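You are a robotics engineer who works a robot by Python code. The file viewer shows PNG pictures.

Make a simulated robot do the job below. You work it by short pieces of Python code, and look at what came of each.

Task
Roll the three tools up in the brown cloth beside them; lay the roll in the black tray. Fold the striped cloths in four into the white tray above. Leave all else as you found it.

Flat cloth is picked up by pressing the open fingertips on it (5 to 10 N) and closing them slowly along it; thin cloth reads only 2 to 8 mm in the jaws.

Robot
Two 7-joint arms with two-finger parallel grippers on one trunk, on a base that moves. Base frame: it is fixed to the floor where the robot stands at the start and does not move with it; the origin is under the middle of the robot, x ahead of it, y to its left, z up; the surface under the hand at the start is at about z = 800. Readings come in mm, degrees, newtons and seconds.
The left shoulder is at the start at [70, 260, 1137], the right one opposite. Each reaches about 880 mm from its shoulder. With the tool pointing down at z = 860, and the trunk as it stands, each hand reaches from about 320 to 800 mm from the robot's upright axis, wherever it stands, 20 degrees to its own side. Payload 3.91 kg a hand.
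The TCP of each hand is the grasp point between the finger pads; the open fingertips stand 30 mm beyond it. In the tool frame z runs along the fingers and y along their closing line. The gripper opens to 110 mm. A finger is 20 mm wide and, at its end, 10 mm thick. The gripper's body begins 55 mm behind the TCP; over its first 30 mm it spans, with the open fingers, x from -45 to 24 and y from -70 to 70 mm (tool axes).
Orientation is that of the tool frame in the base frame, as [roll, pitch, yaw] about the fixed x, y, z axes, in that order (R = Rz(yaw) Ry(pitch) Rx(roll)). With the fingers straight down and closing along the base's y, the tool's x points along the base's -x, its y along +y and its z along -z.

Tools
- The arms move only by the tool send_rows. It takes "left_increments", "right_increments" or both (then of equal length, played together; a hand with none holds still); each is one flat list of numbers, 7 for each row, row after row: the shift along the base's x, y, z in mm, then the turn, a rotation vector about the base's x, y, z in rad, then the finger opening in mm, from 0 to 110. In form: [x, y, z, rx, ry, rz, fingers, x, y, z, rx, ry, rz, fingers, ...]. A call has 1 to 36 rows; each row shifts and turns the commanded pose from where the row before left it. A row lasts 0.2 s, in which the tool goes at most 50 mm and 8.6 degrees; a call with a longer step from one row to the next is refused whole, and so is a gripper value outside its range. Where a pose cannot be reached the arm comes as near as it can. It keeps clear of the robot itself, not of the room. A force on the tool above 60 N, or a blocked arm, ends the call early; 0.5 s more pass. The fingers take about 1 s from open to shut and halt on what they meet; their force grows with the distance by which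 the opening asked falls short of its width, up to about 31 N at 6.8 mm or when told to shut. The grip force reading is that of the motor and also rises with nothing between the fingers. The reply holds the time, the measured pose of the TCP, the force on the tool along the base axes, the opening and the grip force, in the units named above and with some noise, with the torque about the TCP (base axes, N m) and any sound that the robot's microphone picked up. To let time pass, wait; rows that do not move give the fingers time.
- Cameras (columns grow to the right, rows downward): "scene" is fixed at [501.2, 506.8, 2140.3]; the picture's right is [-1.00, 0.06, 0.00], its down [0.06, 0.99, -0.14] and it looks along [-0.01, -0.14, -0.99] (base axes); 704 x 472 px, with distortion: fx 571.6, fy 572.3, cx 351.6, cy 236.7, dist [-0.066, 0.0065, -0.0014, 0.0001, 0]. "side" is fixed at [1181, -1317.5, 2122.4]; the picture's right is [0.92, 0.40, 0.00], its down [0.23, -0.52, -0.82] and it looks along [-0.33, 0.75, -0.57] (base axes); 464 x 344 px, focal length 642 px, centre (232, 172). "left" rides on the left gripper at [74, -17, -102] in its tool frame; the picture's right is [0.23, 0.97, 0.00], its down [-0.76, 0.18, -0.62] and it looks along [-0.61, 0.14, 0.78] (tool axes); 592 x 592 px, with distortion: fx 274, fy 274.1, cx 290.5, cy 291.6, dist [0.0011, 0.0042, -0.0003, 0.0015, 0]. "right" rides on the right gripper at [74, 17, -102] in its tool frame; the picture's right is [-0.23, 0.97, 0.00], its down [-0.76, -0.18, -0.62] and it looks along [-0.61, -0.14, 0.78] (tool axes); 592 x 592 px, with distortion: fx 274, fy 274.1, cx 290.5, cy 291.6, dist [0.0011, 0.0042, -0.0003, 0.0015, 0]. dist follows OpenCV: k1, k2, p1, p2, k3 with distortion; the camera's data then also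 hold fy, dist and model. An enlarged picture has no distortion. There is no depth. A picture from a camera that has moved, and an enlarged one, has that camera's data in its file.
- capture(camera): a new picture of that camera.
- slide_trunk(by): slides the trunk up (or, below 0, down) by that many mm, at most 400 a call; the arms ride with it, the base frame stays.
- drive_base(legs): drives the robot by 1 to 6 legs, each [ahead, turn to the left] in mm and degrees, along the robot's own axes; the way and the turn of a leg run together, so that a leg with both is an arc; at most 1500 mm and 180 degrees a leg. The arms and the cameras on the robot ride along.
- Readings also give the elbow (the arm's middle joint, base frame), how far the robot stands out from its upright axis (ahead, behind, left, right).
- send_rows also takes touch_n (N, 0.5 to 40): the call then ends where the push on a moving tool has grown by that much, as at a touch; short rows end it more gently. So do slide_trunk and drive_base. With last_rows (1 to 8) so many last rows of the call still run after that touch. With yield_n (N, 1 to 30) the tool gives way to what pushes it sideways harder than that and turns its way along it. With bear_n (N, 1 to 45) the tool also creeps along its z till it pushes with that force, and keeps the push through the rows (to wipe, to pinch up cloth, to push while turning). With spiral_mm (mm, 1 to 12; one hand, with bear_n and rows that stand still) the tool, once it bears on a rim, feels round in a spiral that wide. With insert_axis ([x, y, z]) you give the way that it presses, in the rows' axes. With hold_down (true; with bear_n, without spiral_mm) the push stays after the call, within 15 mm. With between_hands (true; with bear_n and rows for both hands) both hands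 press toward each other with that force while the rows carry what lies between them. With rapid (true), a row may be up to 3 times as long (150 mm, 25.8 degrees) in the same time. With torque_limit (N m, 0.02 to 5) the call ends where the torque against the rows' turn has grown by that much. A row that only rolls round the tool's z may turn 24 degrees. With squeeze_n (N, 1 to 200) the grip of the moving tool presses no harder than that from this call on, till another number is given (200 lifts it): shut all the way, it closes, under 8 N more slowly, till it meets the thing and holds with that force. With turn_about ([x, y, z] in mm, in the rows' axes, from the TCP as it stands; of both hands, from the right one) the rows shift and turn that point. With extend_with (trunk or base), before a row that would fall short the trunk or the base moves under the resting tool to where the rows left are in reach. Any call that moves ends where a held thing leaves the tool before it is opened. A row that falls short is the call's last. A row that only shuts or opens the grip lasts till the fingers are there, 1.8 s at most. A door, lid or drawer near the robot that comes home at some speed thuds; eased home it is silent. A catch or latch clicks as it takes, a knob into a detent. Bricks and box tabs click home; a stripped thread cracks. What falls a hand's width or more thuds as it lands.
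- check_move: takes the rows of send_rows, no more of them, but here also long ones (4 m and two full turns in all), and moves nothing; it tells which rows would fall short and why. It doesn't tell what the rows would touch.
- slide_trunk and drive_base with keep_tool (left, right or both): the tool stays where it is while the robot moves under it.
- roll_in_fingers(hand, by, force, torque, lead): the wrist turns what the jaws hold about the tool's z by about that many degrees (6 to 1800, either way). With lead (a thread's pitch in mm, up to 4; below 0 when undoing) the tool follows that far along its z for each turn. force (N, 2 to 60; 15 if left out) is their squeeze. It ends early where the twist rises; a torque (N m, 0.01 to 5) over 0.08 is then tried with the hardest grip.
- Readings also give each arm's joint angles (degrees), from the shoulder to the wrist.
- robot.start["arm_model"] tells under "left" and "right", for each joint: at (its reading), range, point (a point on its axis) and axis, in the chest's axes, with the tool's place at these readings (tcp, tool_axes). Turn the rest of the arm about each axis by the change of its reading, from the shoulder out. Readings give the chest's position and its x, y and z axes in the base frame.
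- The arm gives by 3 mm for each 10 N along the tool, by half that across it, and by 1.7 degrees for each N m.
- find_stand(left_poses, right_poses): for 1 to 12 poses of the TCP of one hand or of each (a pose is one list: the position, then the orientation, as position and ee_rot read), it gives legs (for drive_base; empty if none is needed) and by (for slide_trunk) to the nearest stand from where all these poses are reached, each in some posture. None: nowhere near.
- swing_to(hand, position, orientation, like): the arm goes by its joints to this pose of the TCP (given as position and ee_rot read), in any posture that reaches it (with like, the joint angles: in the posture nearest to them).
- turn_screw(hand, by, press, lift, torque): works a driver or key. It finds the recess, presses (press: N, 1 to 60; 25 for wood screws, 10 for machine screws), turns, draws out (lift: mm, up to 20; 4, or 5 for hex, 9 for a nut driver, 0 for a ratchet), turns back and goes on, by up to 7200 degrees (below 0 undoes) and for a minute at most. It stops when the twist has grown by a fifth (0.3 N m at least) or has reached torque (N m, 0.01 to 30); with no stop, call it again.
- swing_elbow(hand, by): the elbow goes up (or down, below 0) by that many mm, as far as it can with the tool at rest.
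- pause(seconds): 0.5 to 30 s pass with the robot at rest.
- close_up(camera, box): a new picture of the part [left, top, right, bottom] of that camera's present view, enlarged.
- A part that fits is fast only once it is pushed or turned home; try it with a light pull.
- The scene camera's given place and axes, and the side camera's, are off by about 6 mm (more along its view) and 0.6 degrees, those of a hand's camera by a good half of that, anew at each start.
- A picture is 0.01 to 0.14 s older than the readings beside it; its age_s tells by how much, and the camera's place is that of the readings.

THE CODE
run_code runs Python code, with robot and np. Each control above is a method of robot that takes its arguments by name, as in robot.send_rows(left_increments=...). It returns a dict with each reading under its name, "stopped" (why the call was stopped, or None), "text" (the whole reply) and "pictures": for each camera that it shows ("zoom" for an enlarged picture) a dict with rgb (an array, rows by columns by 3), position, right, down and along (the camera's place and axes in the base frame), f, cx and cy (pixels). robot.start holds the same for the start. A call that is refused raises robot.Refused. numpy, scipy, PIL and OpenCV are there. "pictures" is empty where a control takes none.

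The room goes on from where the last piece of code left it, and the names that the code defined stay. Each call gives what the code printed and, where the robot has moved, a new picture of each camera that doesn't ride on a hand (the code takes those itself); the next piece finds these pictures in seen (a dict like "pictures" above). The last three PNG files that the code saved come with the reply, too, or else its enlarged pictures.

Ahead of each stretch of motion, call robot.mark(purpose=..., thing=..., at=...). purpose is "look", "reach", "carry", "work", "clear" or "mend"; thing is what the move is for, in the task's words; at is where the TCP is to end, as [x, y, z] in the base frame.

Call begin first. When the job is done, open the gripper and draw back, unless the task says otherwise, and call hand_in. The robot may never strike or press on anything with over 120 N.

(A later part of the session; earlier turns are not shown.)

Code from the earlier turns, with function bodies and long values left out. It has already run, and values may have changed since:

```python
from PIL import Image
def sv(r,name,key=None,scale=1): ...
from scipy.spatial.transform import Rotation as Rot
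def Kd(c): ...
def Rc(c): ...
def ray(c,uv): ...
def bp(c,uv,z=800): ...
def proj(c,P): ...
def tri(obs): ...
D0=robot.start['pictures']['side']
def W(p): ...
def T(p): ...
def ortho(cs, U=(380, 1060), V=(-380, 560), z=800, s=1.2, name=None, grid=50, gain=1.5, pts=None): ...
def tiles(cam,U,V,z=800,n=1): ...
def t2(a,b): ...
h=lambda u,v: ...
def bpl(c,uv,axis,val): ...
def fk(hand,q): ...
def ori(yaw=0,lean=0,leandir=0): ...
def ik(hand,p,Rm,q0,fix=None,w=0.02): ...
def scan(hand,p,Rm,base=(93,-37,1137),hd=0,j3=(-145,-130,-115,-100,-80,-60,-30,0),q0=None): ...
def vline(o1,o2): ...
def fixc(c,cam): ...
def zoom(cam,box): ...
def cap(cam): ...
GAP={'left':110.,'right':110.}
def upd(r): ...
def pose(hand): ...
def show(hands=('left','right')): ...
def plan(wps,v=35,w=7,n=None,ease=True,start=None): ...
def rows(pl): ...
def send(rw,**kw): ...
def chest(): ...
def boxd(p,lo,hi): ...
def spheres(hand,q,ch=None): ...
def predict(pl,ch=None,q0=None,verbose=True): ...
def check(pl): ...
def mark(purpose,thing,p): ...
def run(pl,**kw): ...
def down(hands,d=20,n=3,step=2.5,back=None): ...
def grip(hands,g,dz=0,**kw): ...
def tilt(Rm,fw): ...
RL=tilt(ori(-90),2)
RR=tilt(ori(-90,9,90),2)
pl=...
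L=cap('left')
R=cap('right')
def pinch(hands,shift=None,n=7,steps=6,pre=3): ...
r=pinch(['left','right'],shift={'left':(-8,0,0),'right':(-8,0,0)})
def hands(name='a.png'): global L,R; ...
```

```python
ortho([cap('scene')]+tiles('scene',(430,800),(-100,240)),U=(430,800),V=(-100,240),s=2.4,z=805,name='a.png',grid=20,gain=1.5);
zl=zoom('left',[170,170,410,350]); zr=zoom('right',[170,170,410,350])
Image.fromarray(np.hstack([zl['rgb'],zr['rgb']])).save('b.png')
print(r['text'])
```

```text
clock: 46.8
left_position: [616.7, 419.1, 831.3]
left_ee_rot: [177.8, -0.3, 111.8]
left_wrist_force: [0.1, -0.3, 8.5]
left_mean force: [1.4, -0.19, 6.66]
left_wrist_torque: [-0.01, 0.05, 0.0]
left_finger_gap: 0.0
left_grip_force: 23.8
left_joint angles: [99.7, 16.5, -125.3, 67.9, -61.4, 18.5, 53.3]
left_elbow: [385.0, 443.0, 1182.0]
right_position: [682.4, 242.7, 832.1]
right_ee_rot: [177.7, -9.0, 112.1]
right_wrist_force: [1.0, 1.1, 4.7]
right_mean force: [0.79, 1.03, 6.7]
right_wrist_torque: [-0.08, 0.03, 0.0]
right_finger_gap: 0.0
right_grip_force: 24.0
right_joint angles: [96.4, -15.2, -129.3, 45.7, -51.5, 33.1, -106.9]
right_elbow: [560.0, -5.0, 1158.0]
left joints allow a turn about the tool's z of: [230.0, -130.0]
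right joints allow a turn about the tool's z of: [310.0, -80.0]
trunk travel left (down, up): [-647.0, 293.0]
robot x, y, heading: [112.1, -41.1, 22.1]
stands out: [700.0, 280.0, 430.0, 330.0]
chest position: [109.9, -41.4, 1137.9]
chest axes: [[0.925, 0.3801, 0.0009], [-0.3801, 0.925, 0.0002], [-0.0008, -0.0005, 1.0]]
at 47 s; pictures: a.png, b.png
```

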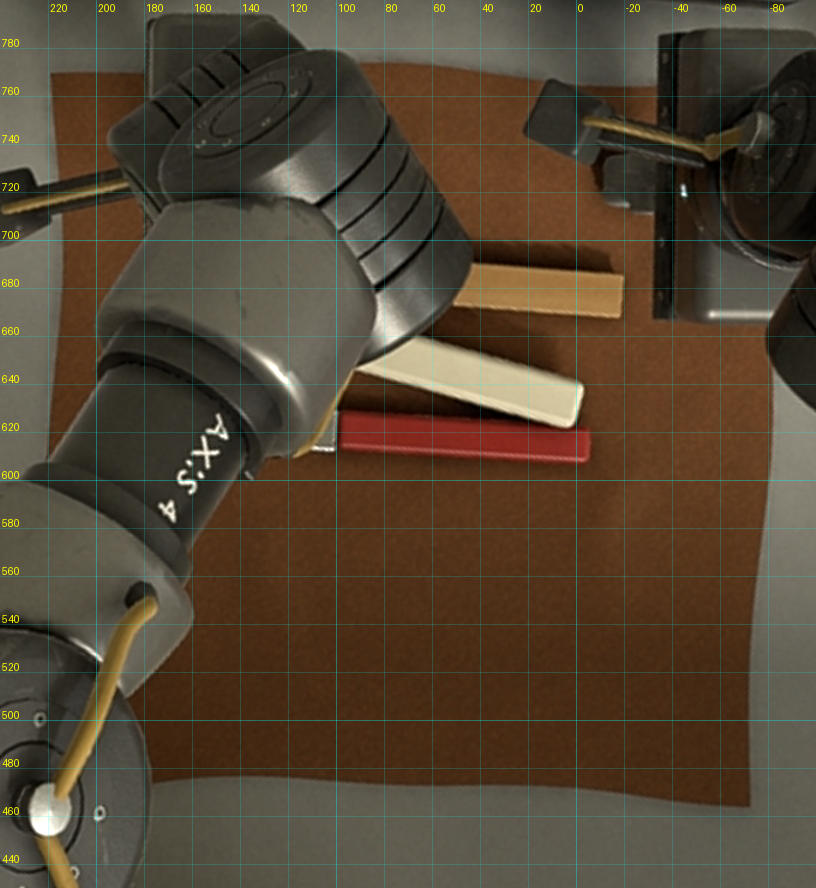

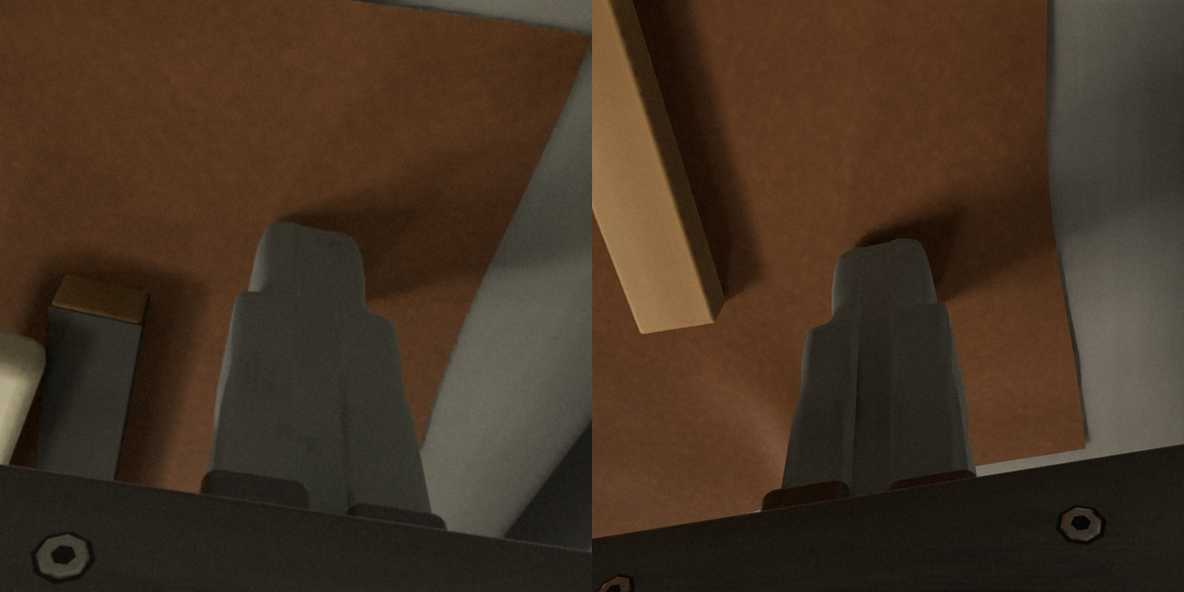

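```python
mark('mend','the three tools',(651,85,804))
pl=plan({'left':[((728,160,835),None,0),((670,110,850),ori(-90),80),((651,85,835),None,104),((651,85,830),None,104)],
         'right':[((725,-24,835),None,0),((728,-70,845),None,30),((730,-85,845),ori(-90,12,90),44),((730,-85,845),None,44)]},v=25)
predict(pl); run(pl); show(); hands()
ortho([L],U=(580,740),V=(-30,190),s=4,z=811,name='c.png',grid=20,gain=1.5);
```

```text
left rows 8 ik err 0.0 q [ 103.   16. -118.   88.  -66.   13.   71.] elbow [ 517.  264. 1210.] {'shelf': (30, 'j5', 2), 'wtray': (45, 'j5', 2)}
right rows 8 ik err 0.0 q [ 102.   -3. -125.   58.  -52.   33. -109.] elbow [ 532. -288. 1198.] {'shelf': (35, 'j5', 8), 'wtray': (48, 'j5', 8)}
 arm-arm (54, 'body', 'cam', 4)
left tip [651.   85.5 825.6] z [-0.01 -0.   -1.  ] x [-0.  1. -0.] gap 102.4 grip 0.1 F [-0.3 -0.3  0.6] elbow [ 518.  266. 1205.] q [ 103.   16. -118.   88.  -66.   13.   71.]
right tip [729.5 -84.9 840.9] z [-0.    0.21 -0.98] x [0.   0.98 0.21] gap 43.0 grip 0.1 F [0.1 0.4 0.1] elbow [ 533. -289. 1196.] q [ 102.   -3. -125.   58.  -52.   33. -109.]
stopped None t 48.9
at 49 s; pictures: scene, side, a.png, c.png
```

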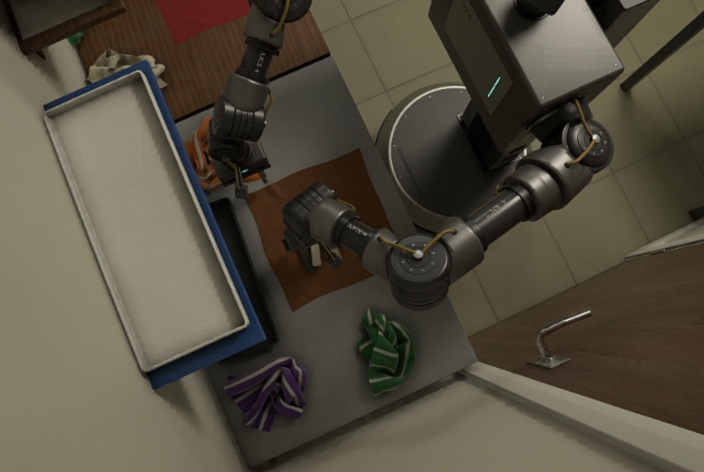

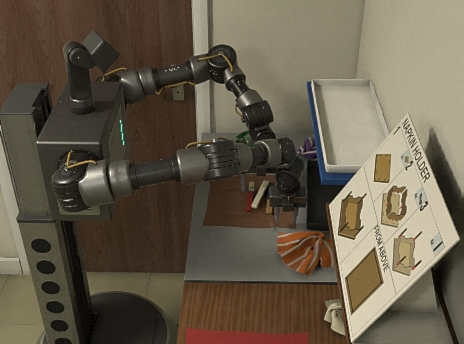

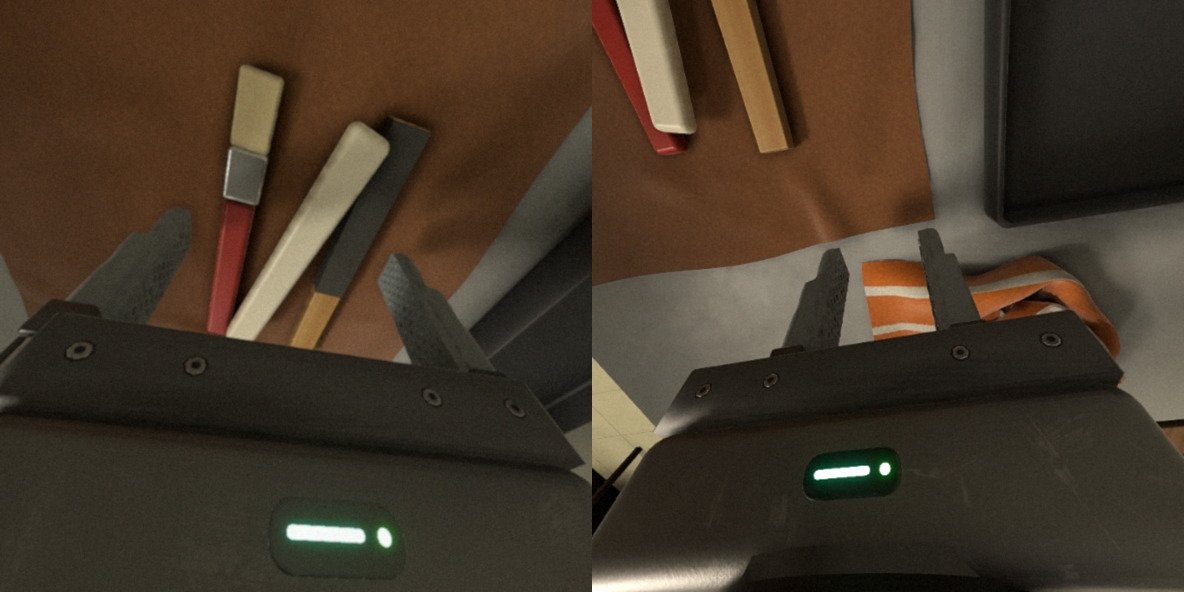

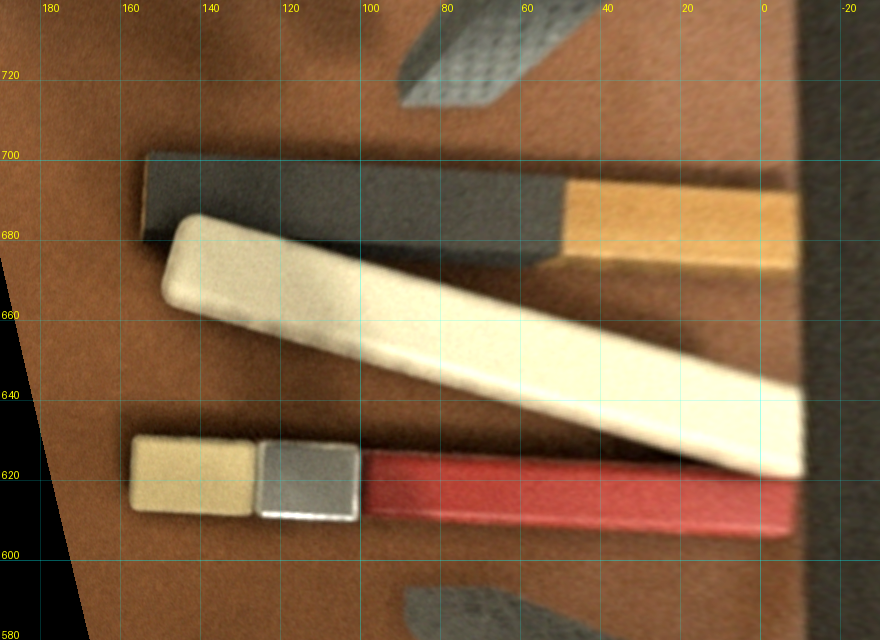

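```python
run(plan({'left':[((653,76,804.5),None,104)]},v=15))
r=send({'left_increments':[[0,0,0,0,0,0,g] for g in (94,85,77,70,64,58,52,46,40,34,30,30)]},squeeze_n=8); show(['left'])
hands()
ortho([L],U=(580,740),V=(-30,190),s=4,z=811,name='c.png',grid=20,gain=1.5);
```

```text
left tip [653.1  76.  805.1] z [-0.01 -0.   -1.  ] x [ 0.  1. -0.] gap 34.8 grip 7.5 F [-0.  -0.1  0.9] elbow [ 524.  255. 1189.] q [ 100.   14. -118.   86.  -65.   12.   71.]
stopped None t 60.2
at 60 s; pictures: scene, side, a.png, c.png
```

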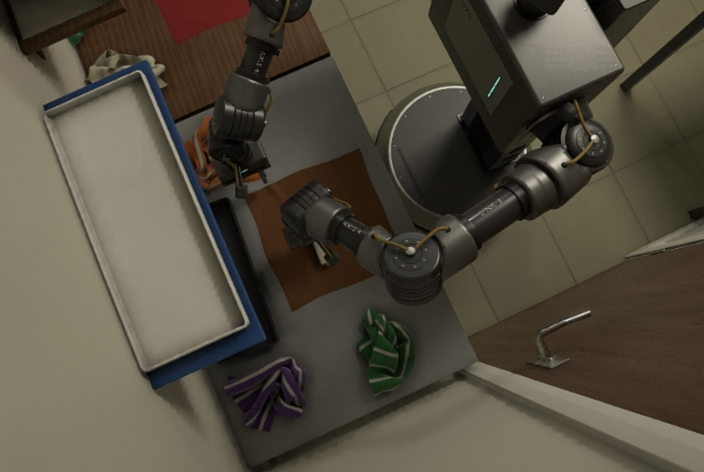

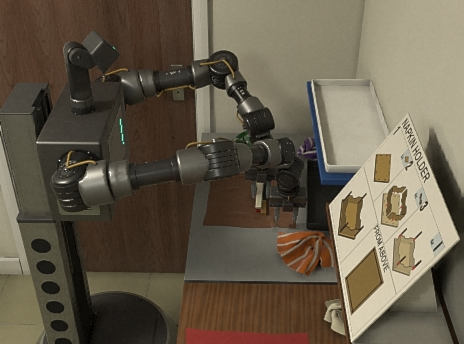

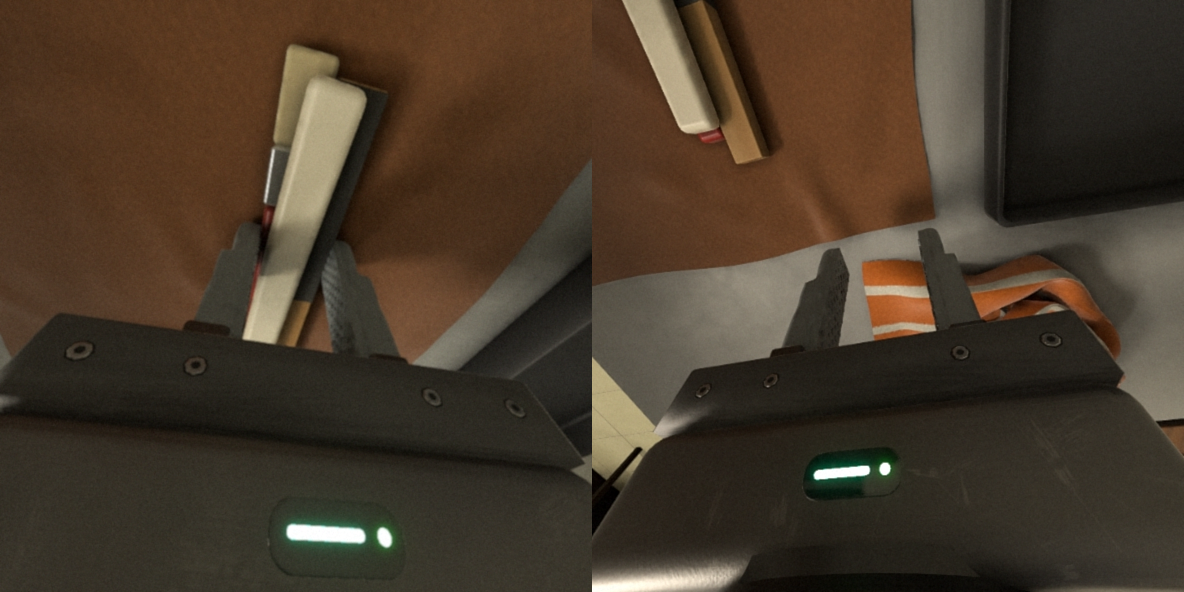

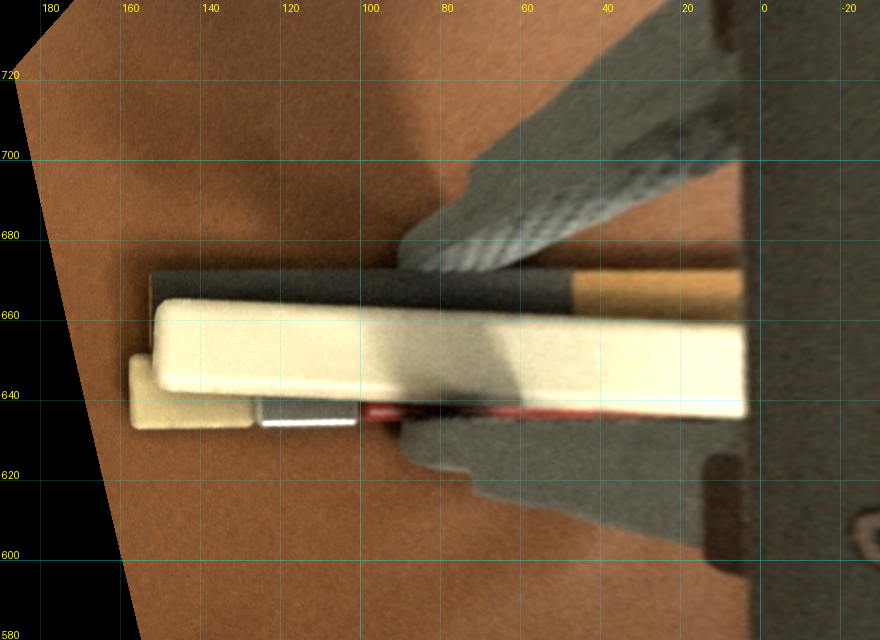

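```python
send({'left_increments':[[0,0,0,0,0,0,48]]},squeeze_n=200)
RL=ori(-90); RR=ori(-90,7,90)
pl=plan({'left':[((654,78,842),None,48),((715,145,845),None,40),((741,163,820),RL,None),((741,163,803),None,None)],
     'right':[((730,-84,841),None,40),((733,-45,835),None,None),((736,-22,821),RR,None),((736,-22,804.3),None,None)]},v=25)
predict(pl); check(pl)
mark('mend','the brown cloth',(741,163,802)); run(pl); show()
r=pinch(['left','right'],shift={'left':(-18,0,0),'right':(-18,0,0)},n=8,steps=10,pre=4); show()
hands()
```

```text
left rows 9 ik err 0.0 q [  99.   13. -127.   60.  -63.   25.   49.] elbow [ 526.  249. 1177.] {'shelf': (15, 'j5', 8), 'wtray': (31, 'j5', 7)}
right rows 9 ik err 0.0 q [  95.  -21. -140.   34.  -49.   46. -107.] elbow [ 506. -179. 1143.] {'shelf': (33, 'j5', 3), 'wtray': (48, 'j5', 1)}
 arm-arm (51, 'body', 'cam', 1)
every row is in reach
left tip [740.3 163.2 802.6] z [ 0.  0. -1.] x [0. 1. 0.] gap 41.6 grip 0.0 F [ 0.1 -0.1  0.1] elbow [ 526.  250. 1177.] q [  99.   13. -127.   60.  -63.   24.   49.]
right tip [736.1 -21.6 804.4] z [ 0.    0.12 -0.99] x [0.   0.99 0.12] gap 40.0 grip 0.1 F [ 0.2  0.2 -0.1] elbow [ 505. -176. 1140.] q [  94.  -22. -140.   33.  -51.   47. -108.]
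stopped None t 63.3
left tip [723.5 161.8 801.2] z [ 0.01 -0.   -1.  ] x [ 0.  1. -0.] gap 2.4 grip 12.2 F [ 1.6 -0.9  9.2] elbow [ 522.  270. 1180.] q [  99.   16. -125.   67.  -63.   20.   52.]
right tip [717.9 -21.6 802.1] z [ 0.01  0.12 -0.99] x [-0.    0.99  0.12] gap 2.8 grip 19.2 F [2.3 1.1 7.4] elbow [ 514. -197. 1156.] q [  96.  -18. -132.   43.  -53.   38. -107.]
stopped None t 66.8
at 67 s; pictures: scene, side, a.png
```

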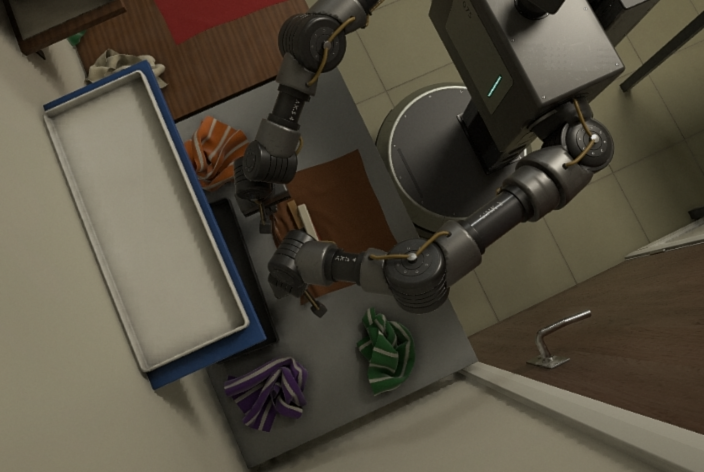

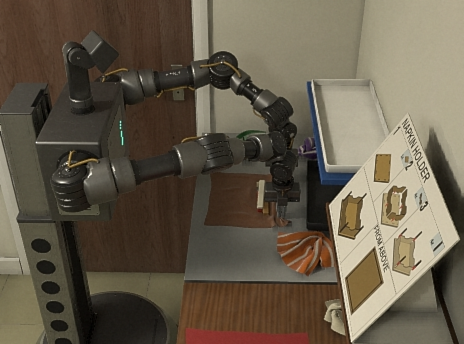

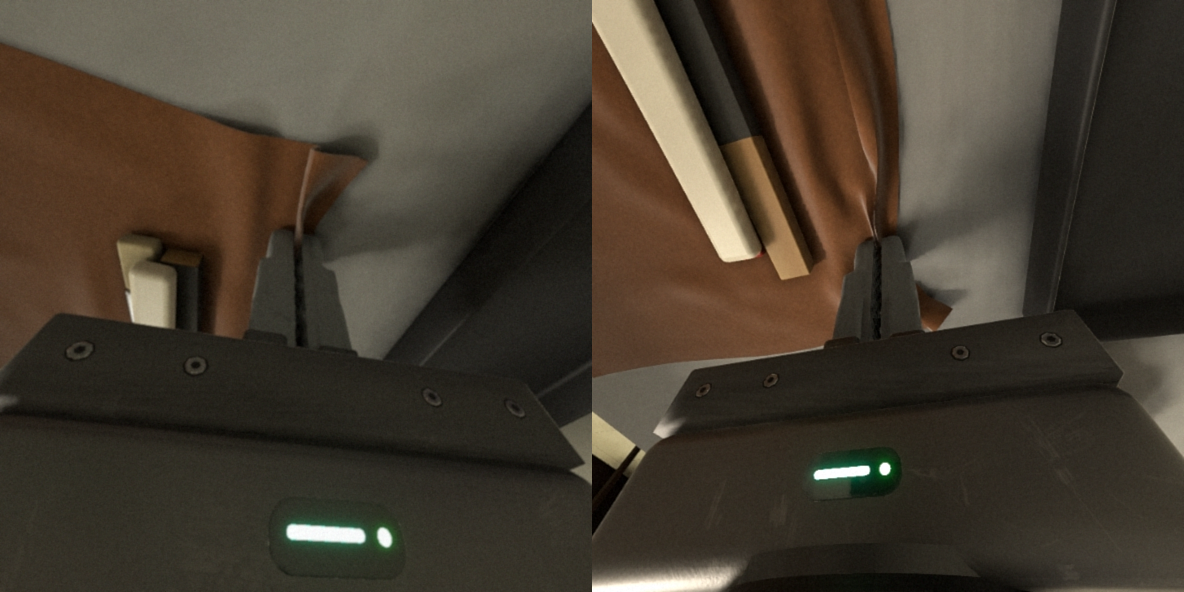

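```python
def pressed(hs=('left','right'),d=4):
    out={}
    for hd in hs:
        p,Rm=pose(hd); out[hd]=(p+d*Rm[:,2],Rm,GAP[hd])
    return out
def both(path,VL,VR,RL,RR):
    return {'left':[((u,VL,z),tilt(RL,a),g) for u,z,a,g in path],'right':[((u,VR,z),tilt(RR,a),g) for u,z,a,g in path]}
pl=plan(both([(714,826,6,0),(690,848,16,0),(662,850,28,0),(640,836,38,0)],163,-23,RL,RR),v=14,w=5,start=pressed())
predict(pl); mark('work','the brown cloth',(640,163,836)); run(pl); show(); hands()
def top(U=(430,800),V=(-120,260),z=805,s=2.2,name='b.png',n=1,grid=20):
    global SC
    SC=[cap('scene')]+tiles('scene',U,V,z=z,n=n); return ortho(SC,U=U,V=V,s=s,z=z,name=name,grid=grid,gain=1.5)
def side(U=(430,800),V=(-120,260),z=(800,880),name='c.png',sc=2):
    global SZ
    q=proj(D0,[W([u,v,zz]) for u in U for v in V for zz in z]); SZ=zoom('side',[max(0,q[:,0].min()),max(0,q[:,1].min()),min(464,q[:,0].max()),min(344,q[:,1].max())])
    Image.fromarray(SZ['rgb']).resize((464*sc,344*sc),Image.LANCZOS).save(name)
top(); side(U=(560,780))
```

```text
left rows 11 ik err 0.0 q [ 103.   33. -124.  125.  -59.  -43.   85.] elbow [ 477.  371. 1197.] {'shelf': (36, 'j5', 1), 'wtray': (56, 'j5', 1)}
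right rows 11 ik err 0.0 q [ 107.  -13. -125.  102.  -58.  -29.  -67.] elbow [ 511. -227. 1228.] {}
 arm-arm (50, 'wrist', 'cam', 0)
left tip [638.7 163.1 835.3] z [ 0.61 -0.   -0.79] x [0. 1. 0.] gap 2.4 grip 12.1 F [-0.2 -1.9  0.4] elbow [ 478.  372. 1196.] q [ 103.   33. -123.  125.  -60.  -42.   85.]
right tip [640.2 -23.4 835.4] z [ 0.6   0.12 -0.79] x [-0.07  0.99  0.1 ] gap 2.8 grip 19.8 F [ 1.5  3.4 -0.2] elbow [ 517. -236. 1218.] q [ 105.  -11. -122.  102.  -61.  -29.  -69.]
stopped None t 69.4
at 69 s; pictures: scene, side, a.png, b.png, c.png
```

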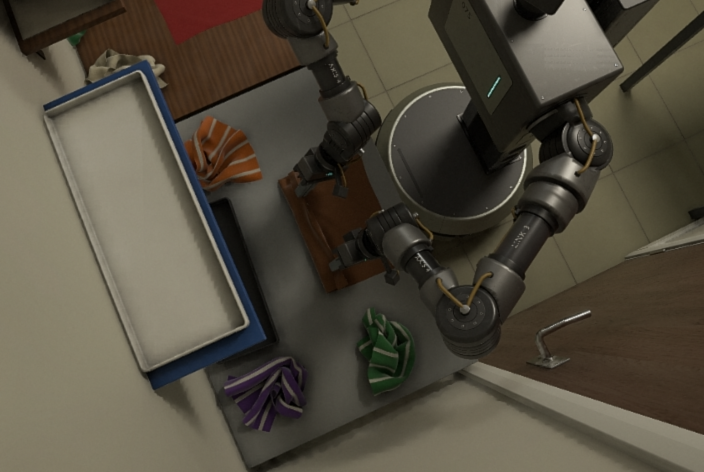

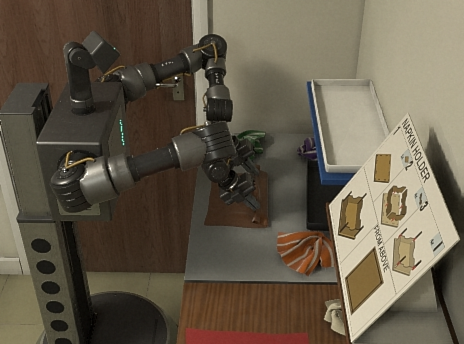

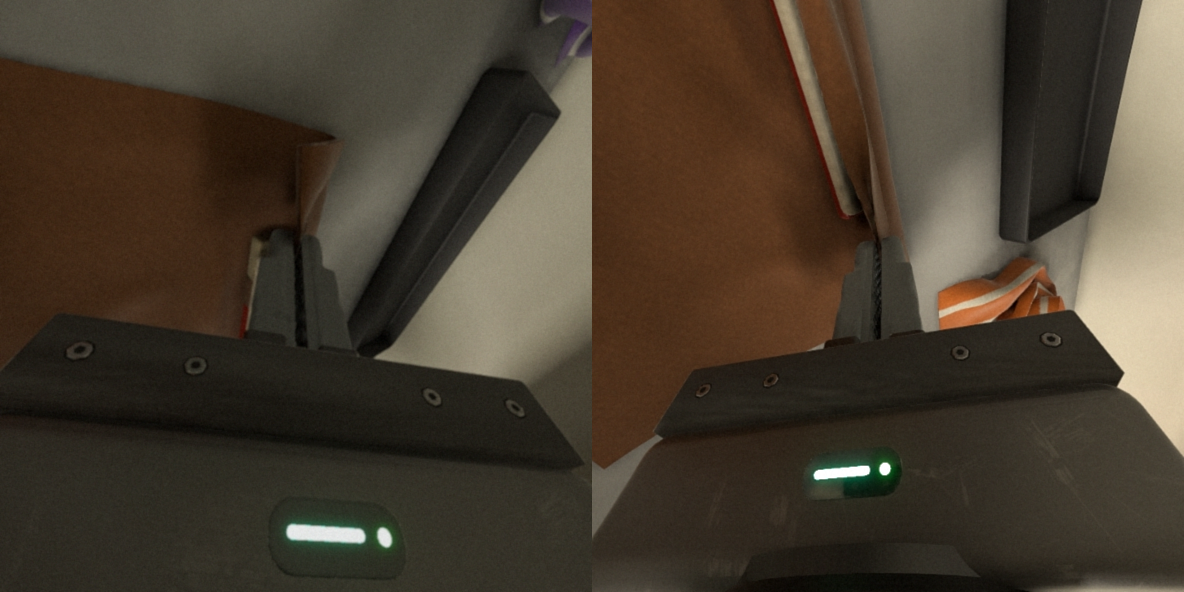

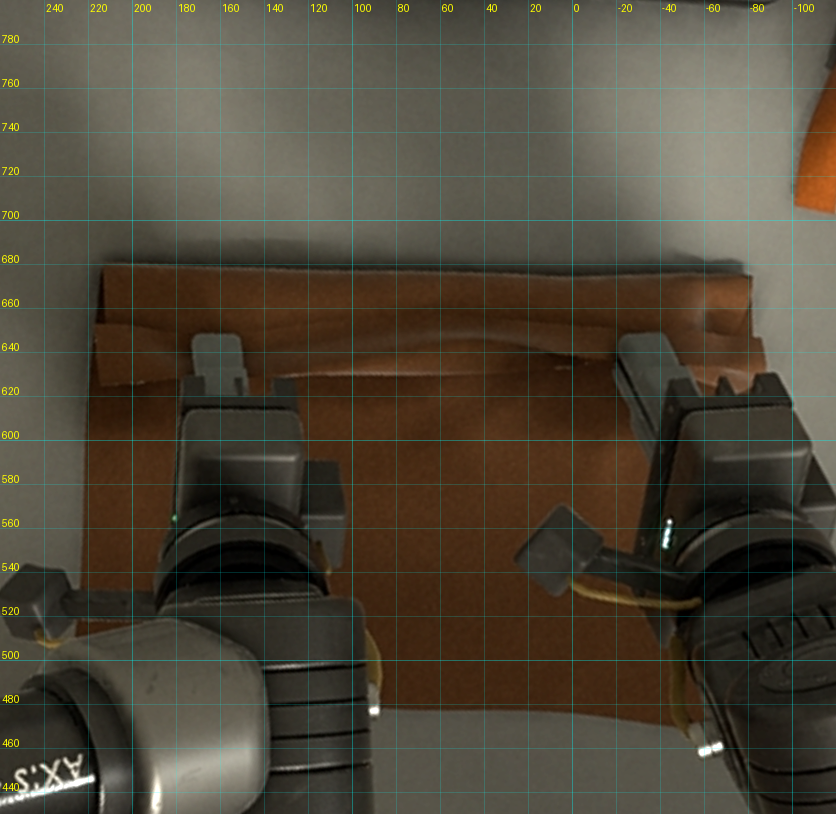

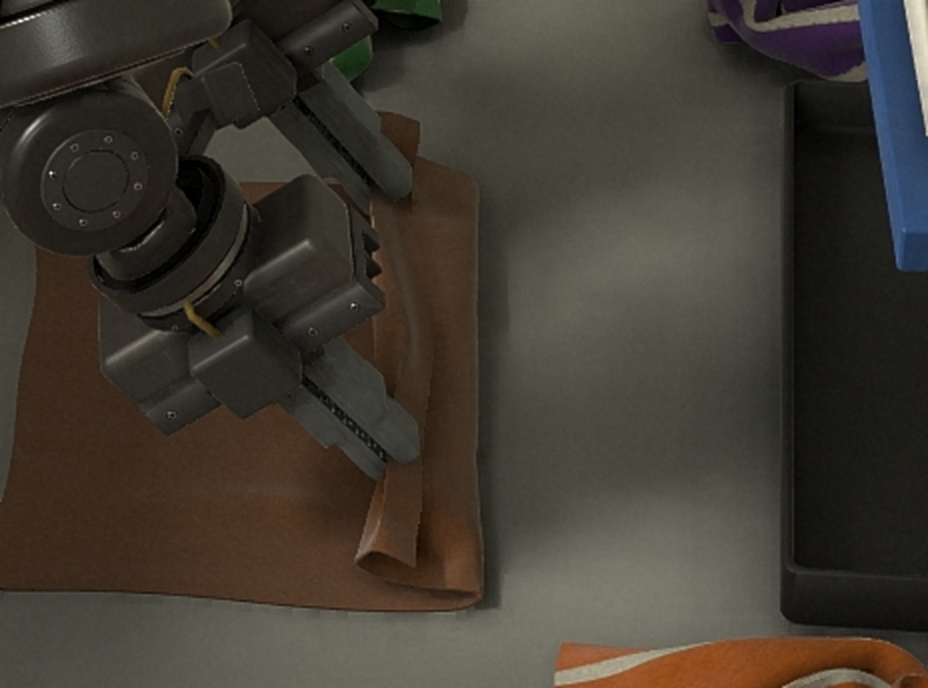

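```python
run(plan(both([(630,833,42,0),(620,824,45,0)],163,-22,RL,RR),v=10,w=4)); show()
mark('clear','the brown cloth',(585,163,860))
grip(['left','right'],18)
pl=plan(both([(598,838,42,22),(545,860,25,40),(505,840,4,40)],163,-22,RL,RR),v=25)
predict(pl); run(pl); show(); hands(); top(); side(U=(560,780))
```

```text
left tip [620.1 163.6 823.9] z [ 0.71  0.   -0.7 ] x [-0.  1.  0.] gap 2.4 grip 12.7 F [-0.2 -0.8  0.5] elbow [ 491.  354. 1176.] q [ 100.   30. -127.  131.  -65.  -58.   97.]
right tip [619.7 -21.6 824.1] z [ 0.71  0.12 -0.7 ] x [-0.09  0.99  0.08] gap 2.8 grip 20.0 F [ 2.1  2.3 -0.1] elbow [ 513. -205. 1190.] q [ 101.  -16. -122.  106.  -72.  -41.  -56.]
stopped None t 70.8
left rows 8 ik err 0.0 q [ 112.   33. -123.  131.  -63.   -4.   93.] elbow [ 467.  370. 1243.] {}
right rows 8 ik err 0.0 q [ 102.   -4. -105.  108.  -66.    0.  -68.] elbow [ 530. -277. 1205.] {}
 arm-arm (51, 'wrist', 'cam', 0)
left tip [505.1 162.2 840.8] z [ 0.07  0.   -1.  ] x [0. 1. 0.] gap 38.4 grip 0.0 F [-0.1 -0.2  0.3] elbow [ 468.  369. 1244.] q [ 112.   33. -123.  132.  -63.   -4.   93.]
right tip [504.2 -22.6 840.1] z [ 0.06  0.13 -0.99] x [-0.01  0.99  0.13] gap 38.8 grip 0.0 F [0.3 0.7 0.2] elbow [ 531. -279. 1204.] q [ 102.   -4. -105.  108.  -66.    0.  -68.]
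stopped None t 73.8
at 74 s; pictures: scene, side, a.png, b.png, c.png
```

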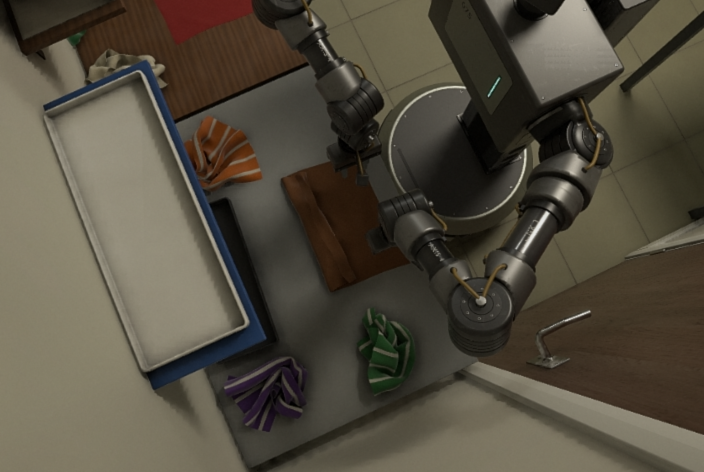

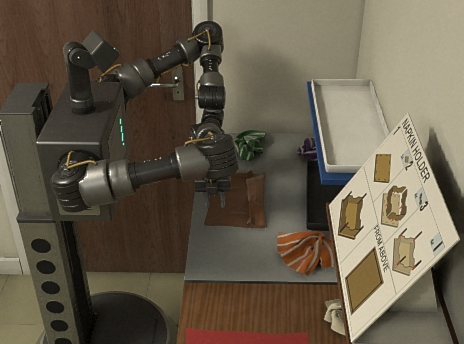

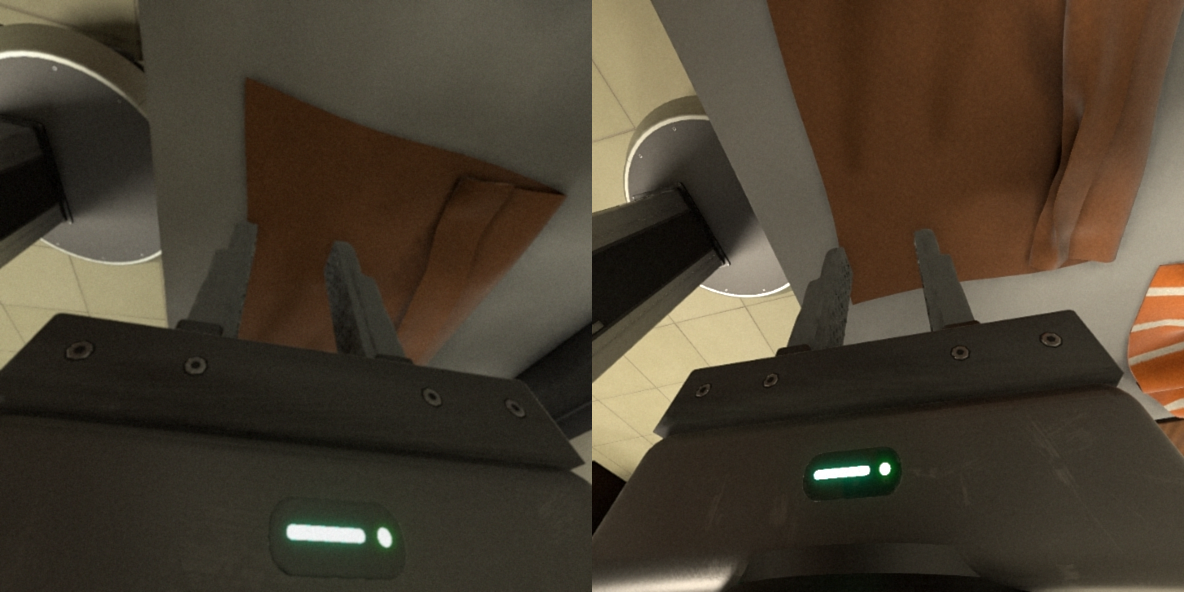

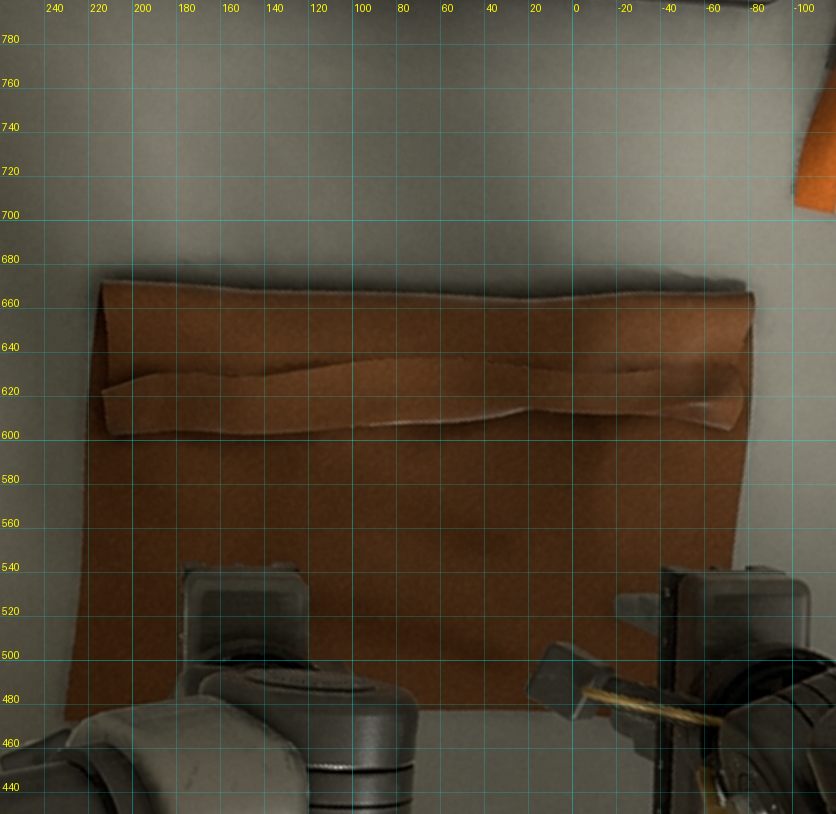

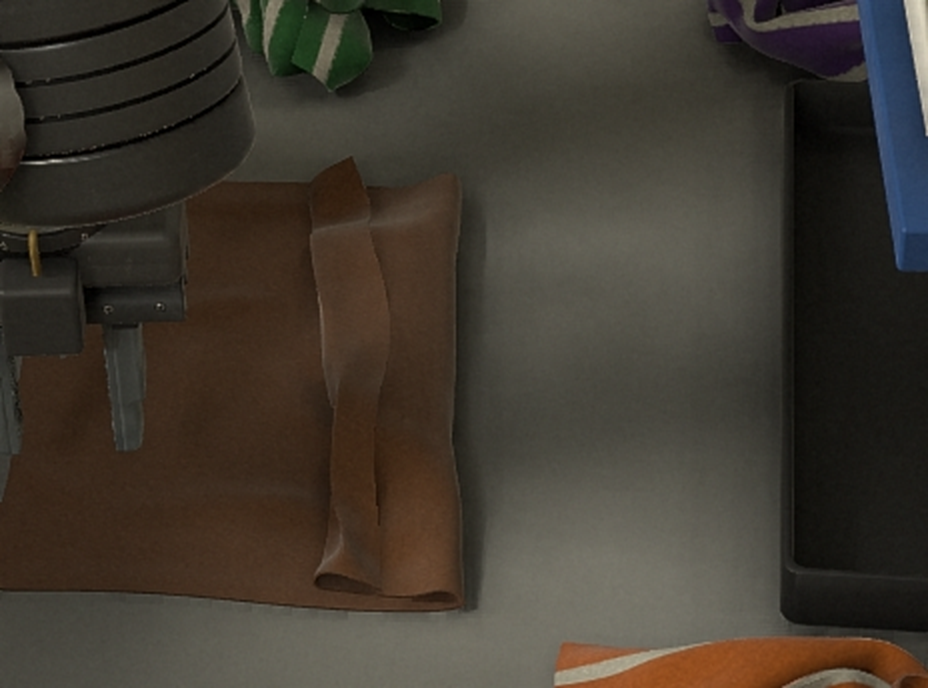

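```python
a=ortho([L],U=(440,700),V=(100,260),s=3,z=802,name='a.png',grid=20,gain=1.6);
b=ortho([R],U=(440,700),V=(-100,100),s=3,z=802,name='b.png',grid=20,gain=1.3);
```

```text
at 74 s; pictures: a.png, b.png
```

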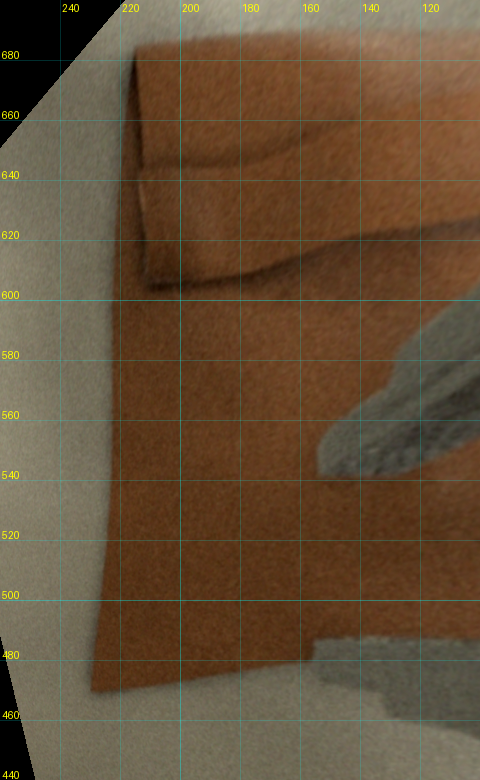

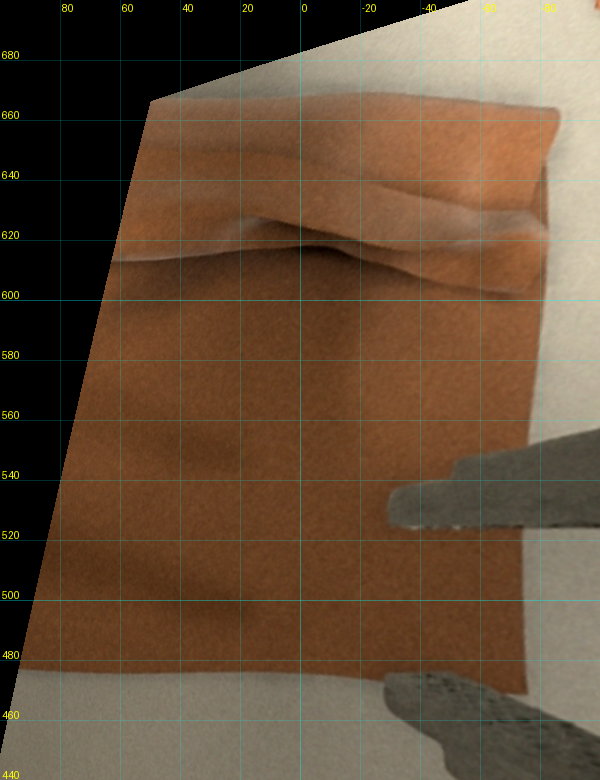

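```python
pl=plan({'left':[((498,165,815),RL,28),((498,165,803),None,28)],'right':[((496,-20,816),RR,28),((496,-20,804.2),None,28)]},v=18)
predict(pl); mark('reach','the brown cloth',(498,165,802)); run(pl)
mark('work','the brown cloth',(511,165,801))
r=pinch(['left','right'],shift={'left':(13,0,0),'right':(13,0,0)},n=8,steps=7,pre=4); show(); hands()
```

```text
left rows 4 ik err 0.0 q [ 106.   32. -125.  128.  -61.   -4.   89.] elbow [ 476.  368. 1214.] {}
right rows 4 ik err 0.0 q [  97.   -4. -107.  104.  -64.    0.  -71.] elbow [ 534. -275. 1173.] {}
 arm-arm (51, 'wrist', 'cam', 2)
left tip [509.1 165.2 801.3] z [-0. -0. -1.] x [ 0.  1. -0.] gap 2.4 grip 13.3 F [-1.6 -0.7  6.8] elbow [ 476.  370. 1209.] q [ 106.   33. -124.  124.  -62.   -3.   86.]
right tip [507.8 -18.4 802.6] z [-0.    0.12 -0.99] x [0.   0.99 0.12] gap 2.0 grip 8.5 F [-2.4 -0.1 10.3] elbow [ 534. -275. 1171.] q [  97.   -4. -108.  101.  -64.    1.  -74.]
stopped None t 77.6
at 78 s; pictures: scene, side, a.png
```

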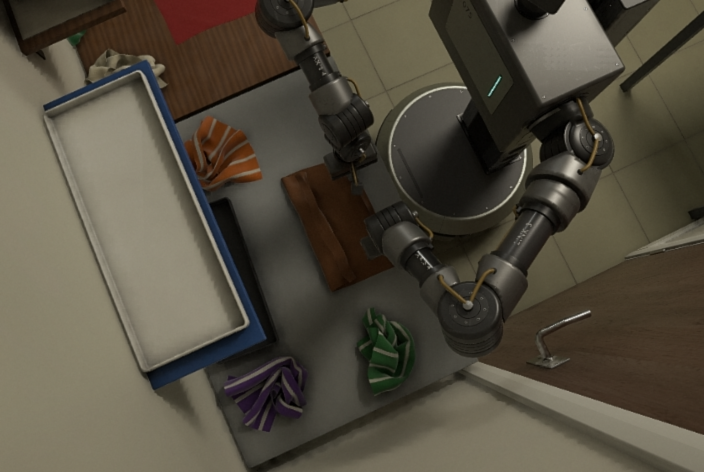

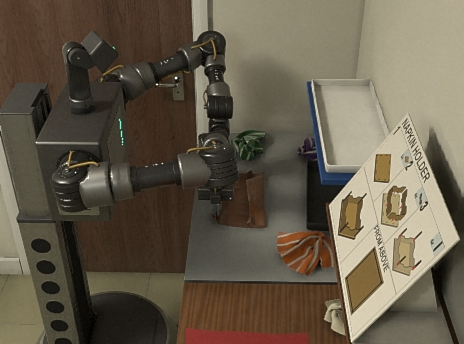

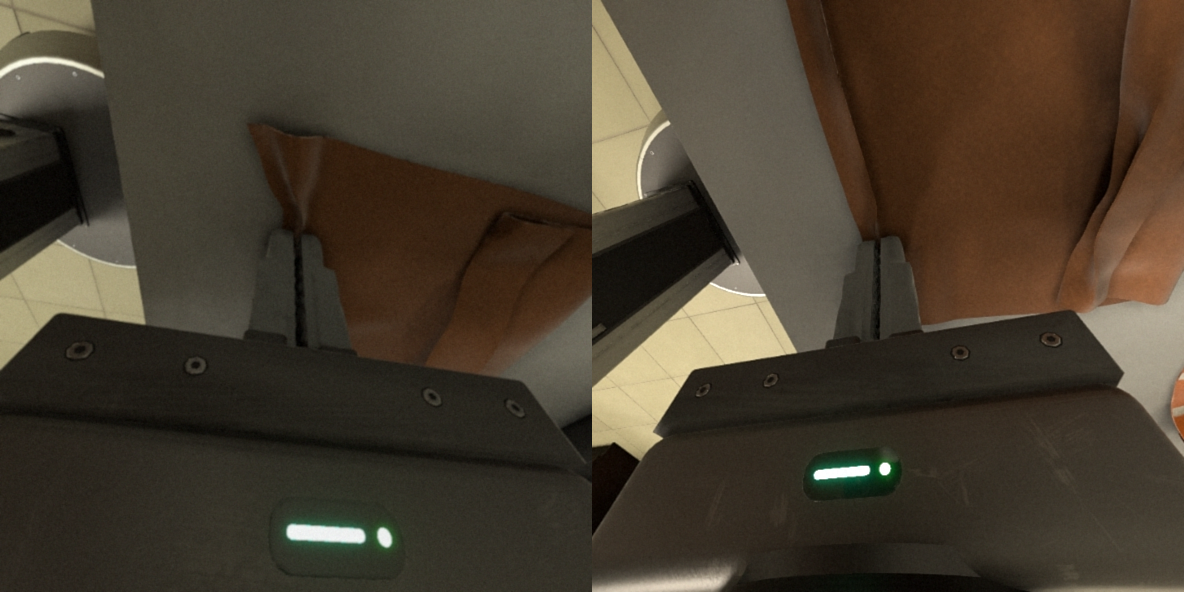

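```python
pl=plan(both([(520,838,6,0),(560,888,10,0),(620,905,6,0),(680,882,0,0),(706,842,-3,0),(708,822,-4,0)],165,-19,RL,RR),v=20,w=5,start=pressed())
predict(pl); check(pl); mark('work','the brown cloth',(708,165,822)); run(pl); show(); hands(); top(); side(U=(560,780))
```

```text
left rows 17 ik err 0.0 q [ 103.   15. -130.   68.  -63.   28.   53.] elbow [ 518.  261. 1203.] {'shelf': (29, 'j5', 17), 'wtray': (45, 'j5', 16)}
right rows 17 ik err 0.0 q [  96.  -20. -133.   36.  -59.   46. -112.] elbow [ 505. -182. 1155.] {'shelf': (51, 'j6', 14)}
 arm-arm (50, 'j5', 'j5', 15)
every row is in reach
left tip [709.6 165.4 822.8] z [-0.07  0.01 -1.  ] x [0.   1.   0.01] gap 2.2 grip 13.9 F [ 0.2 -0.6  0.5] elbow [ 521.  264. 1196.] q [ 102.   16. -126.   67.  -67.   26.   51.]
right tip [709.5 -19.9 822.5] z [-0.06  0.12 -0.99] x [0.01 0.99 0.12] gap 2.0 grip 8.3 F [ 0.   0.3 -0.1] elbow [ 506. -182. 1154.] q [  96.  -20. -130.   35.  -62.   43. -115.]
stopped None t 81.4
at 82 s; pictures: scene, side, a.png, b.png, c.png
```

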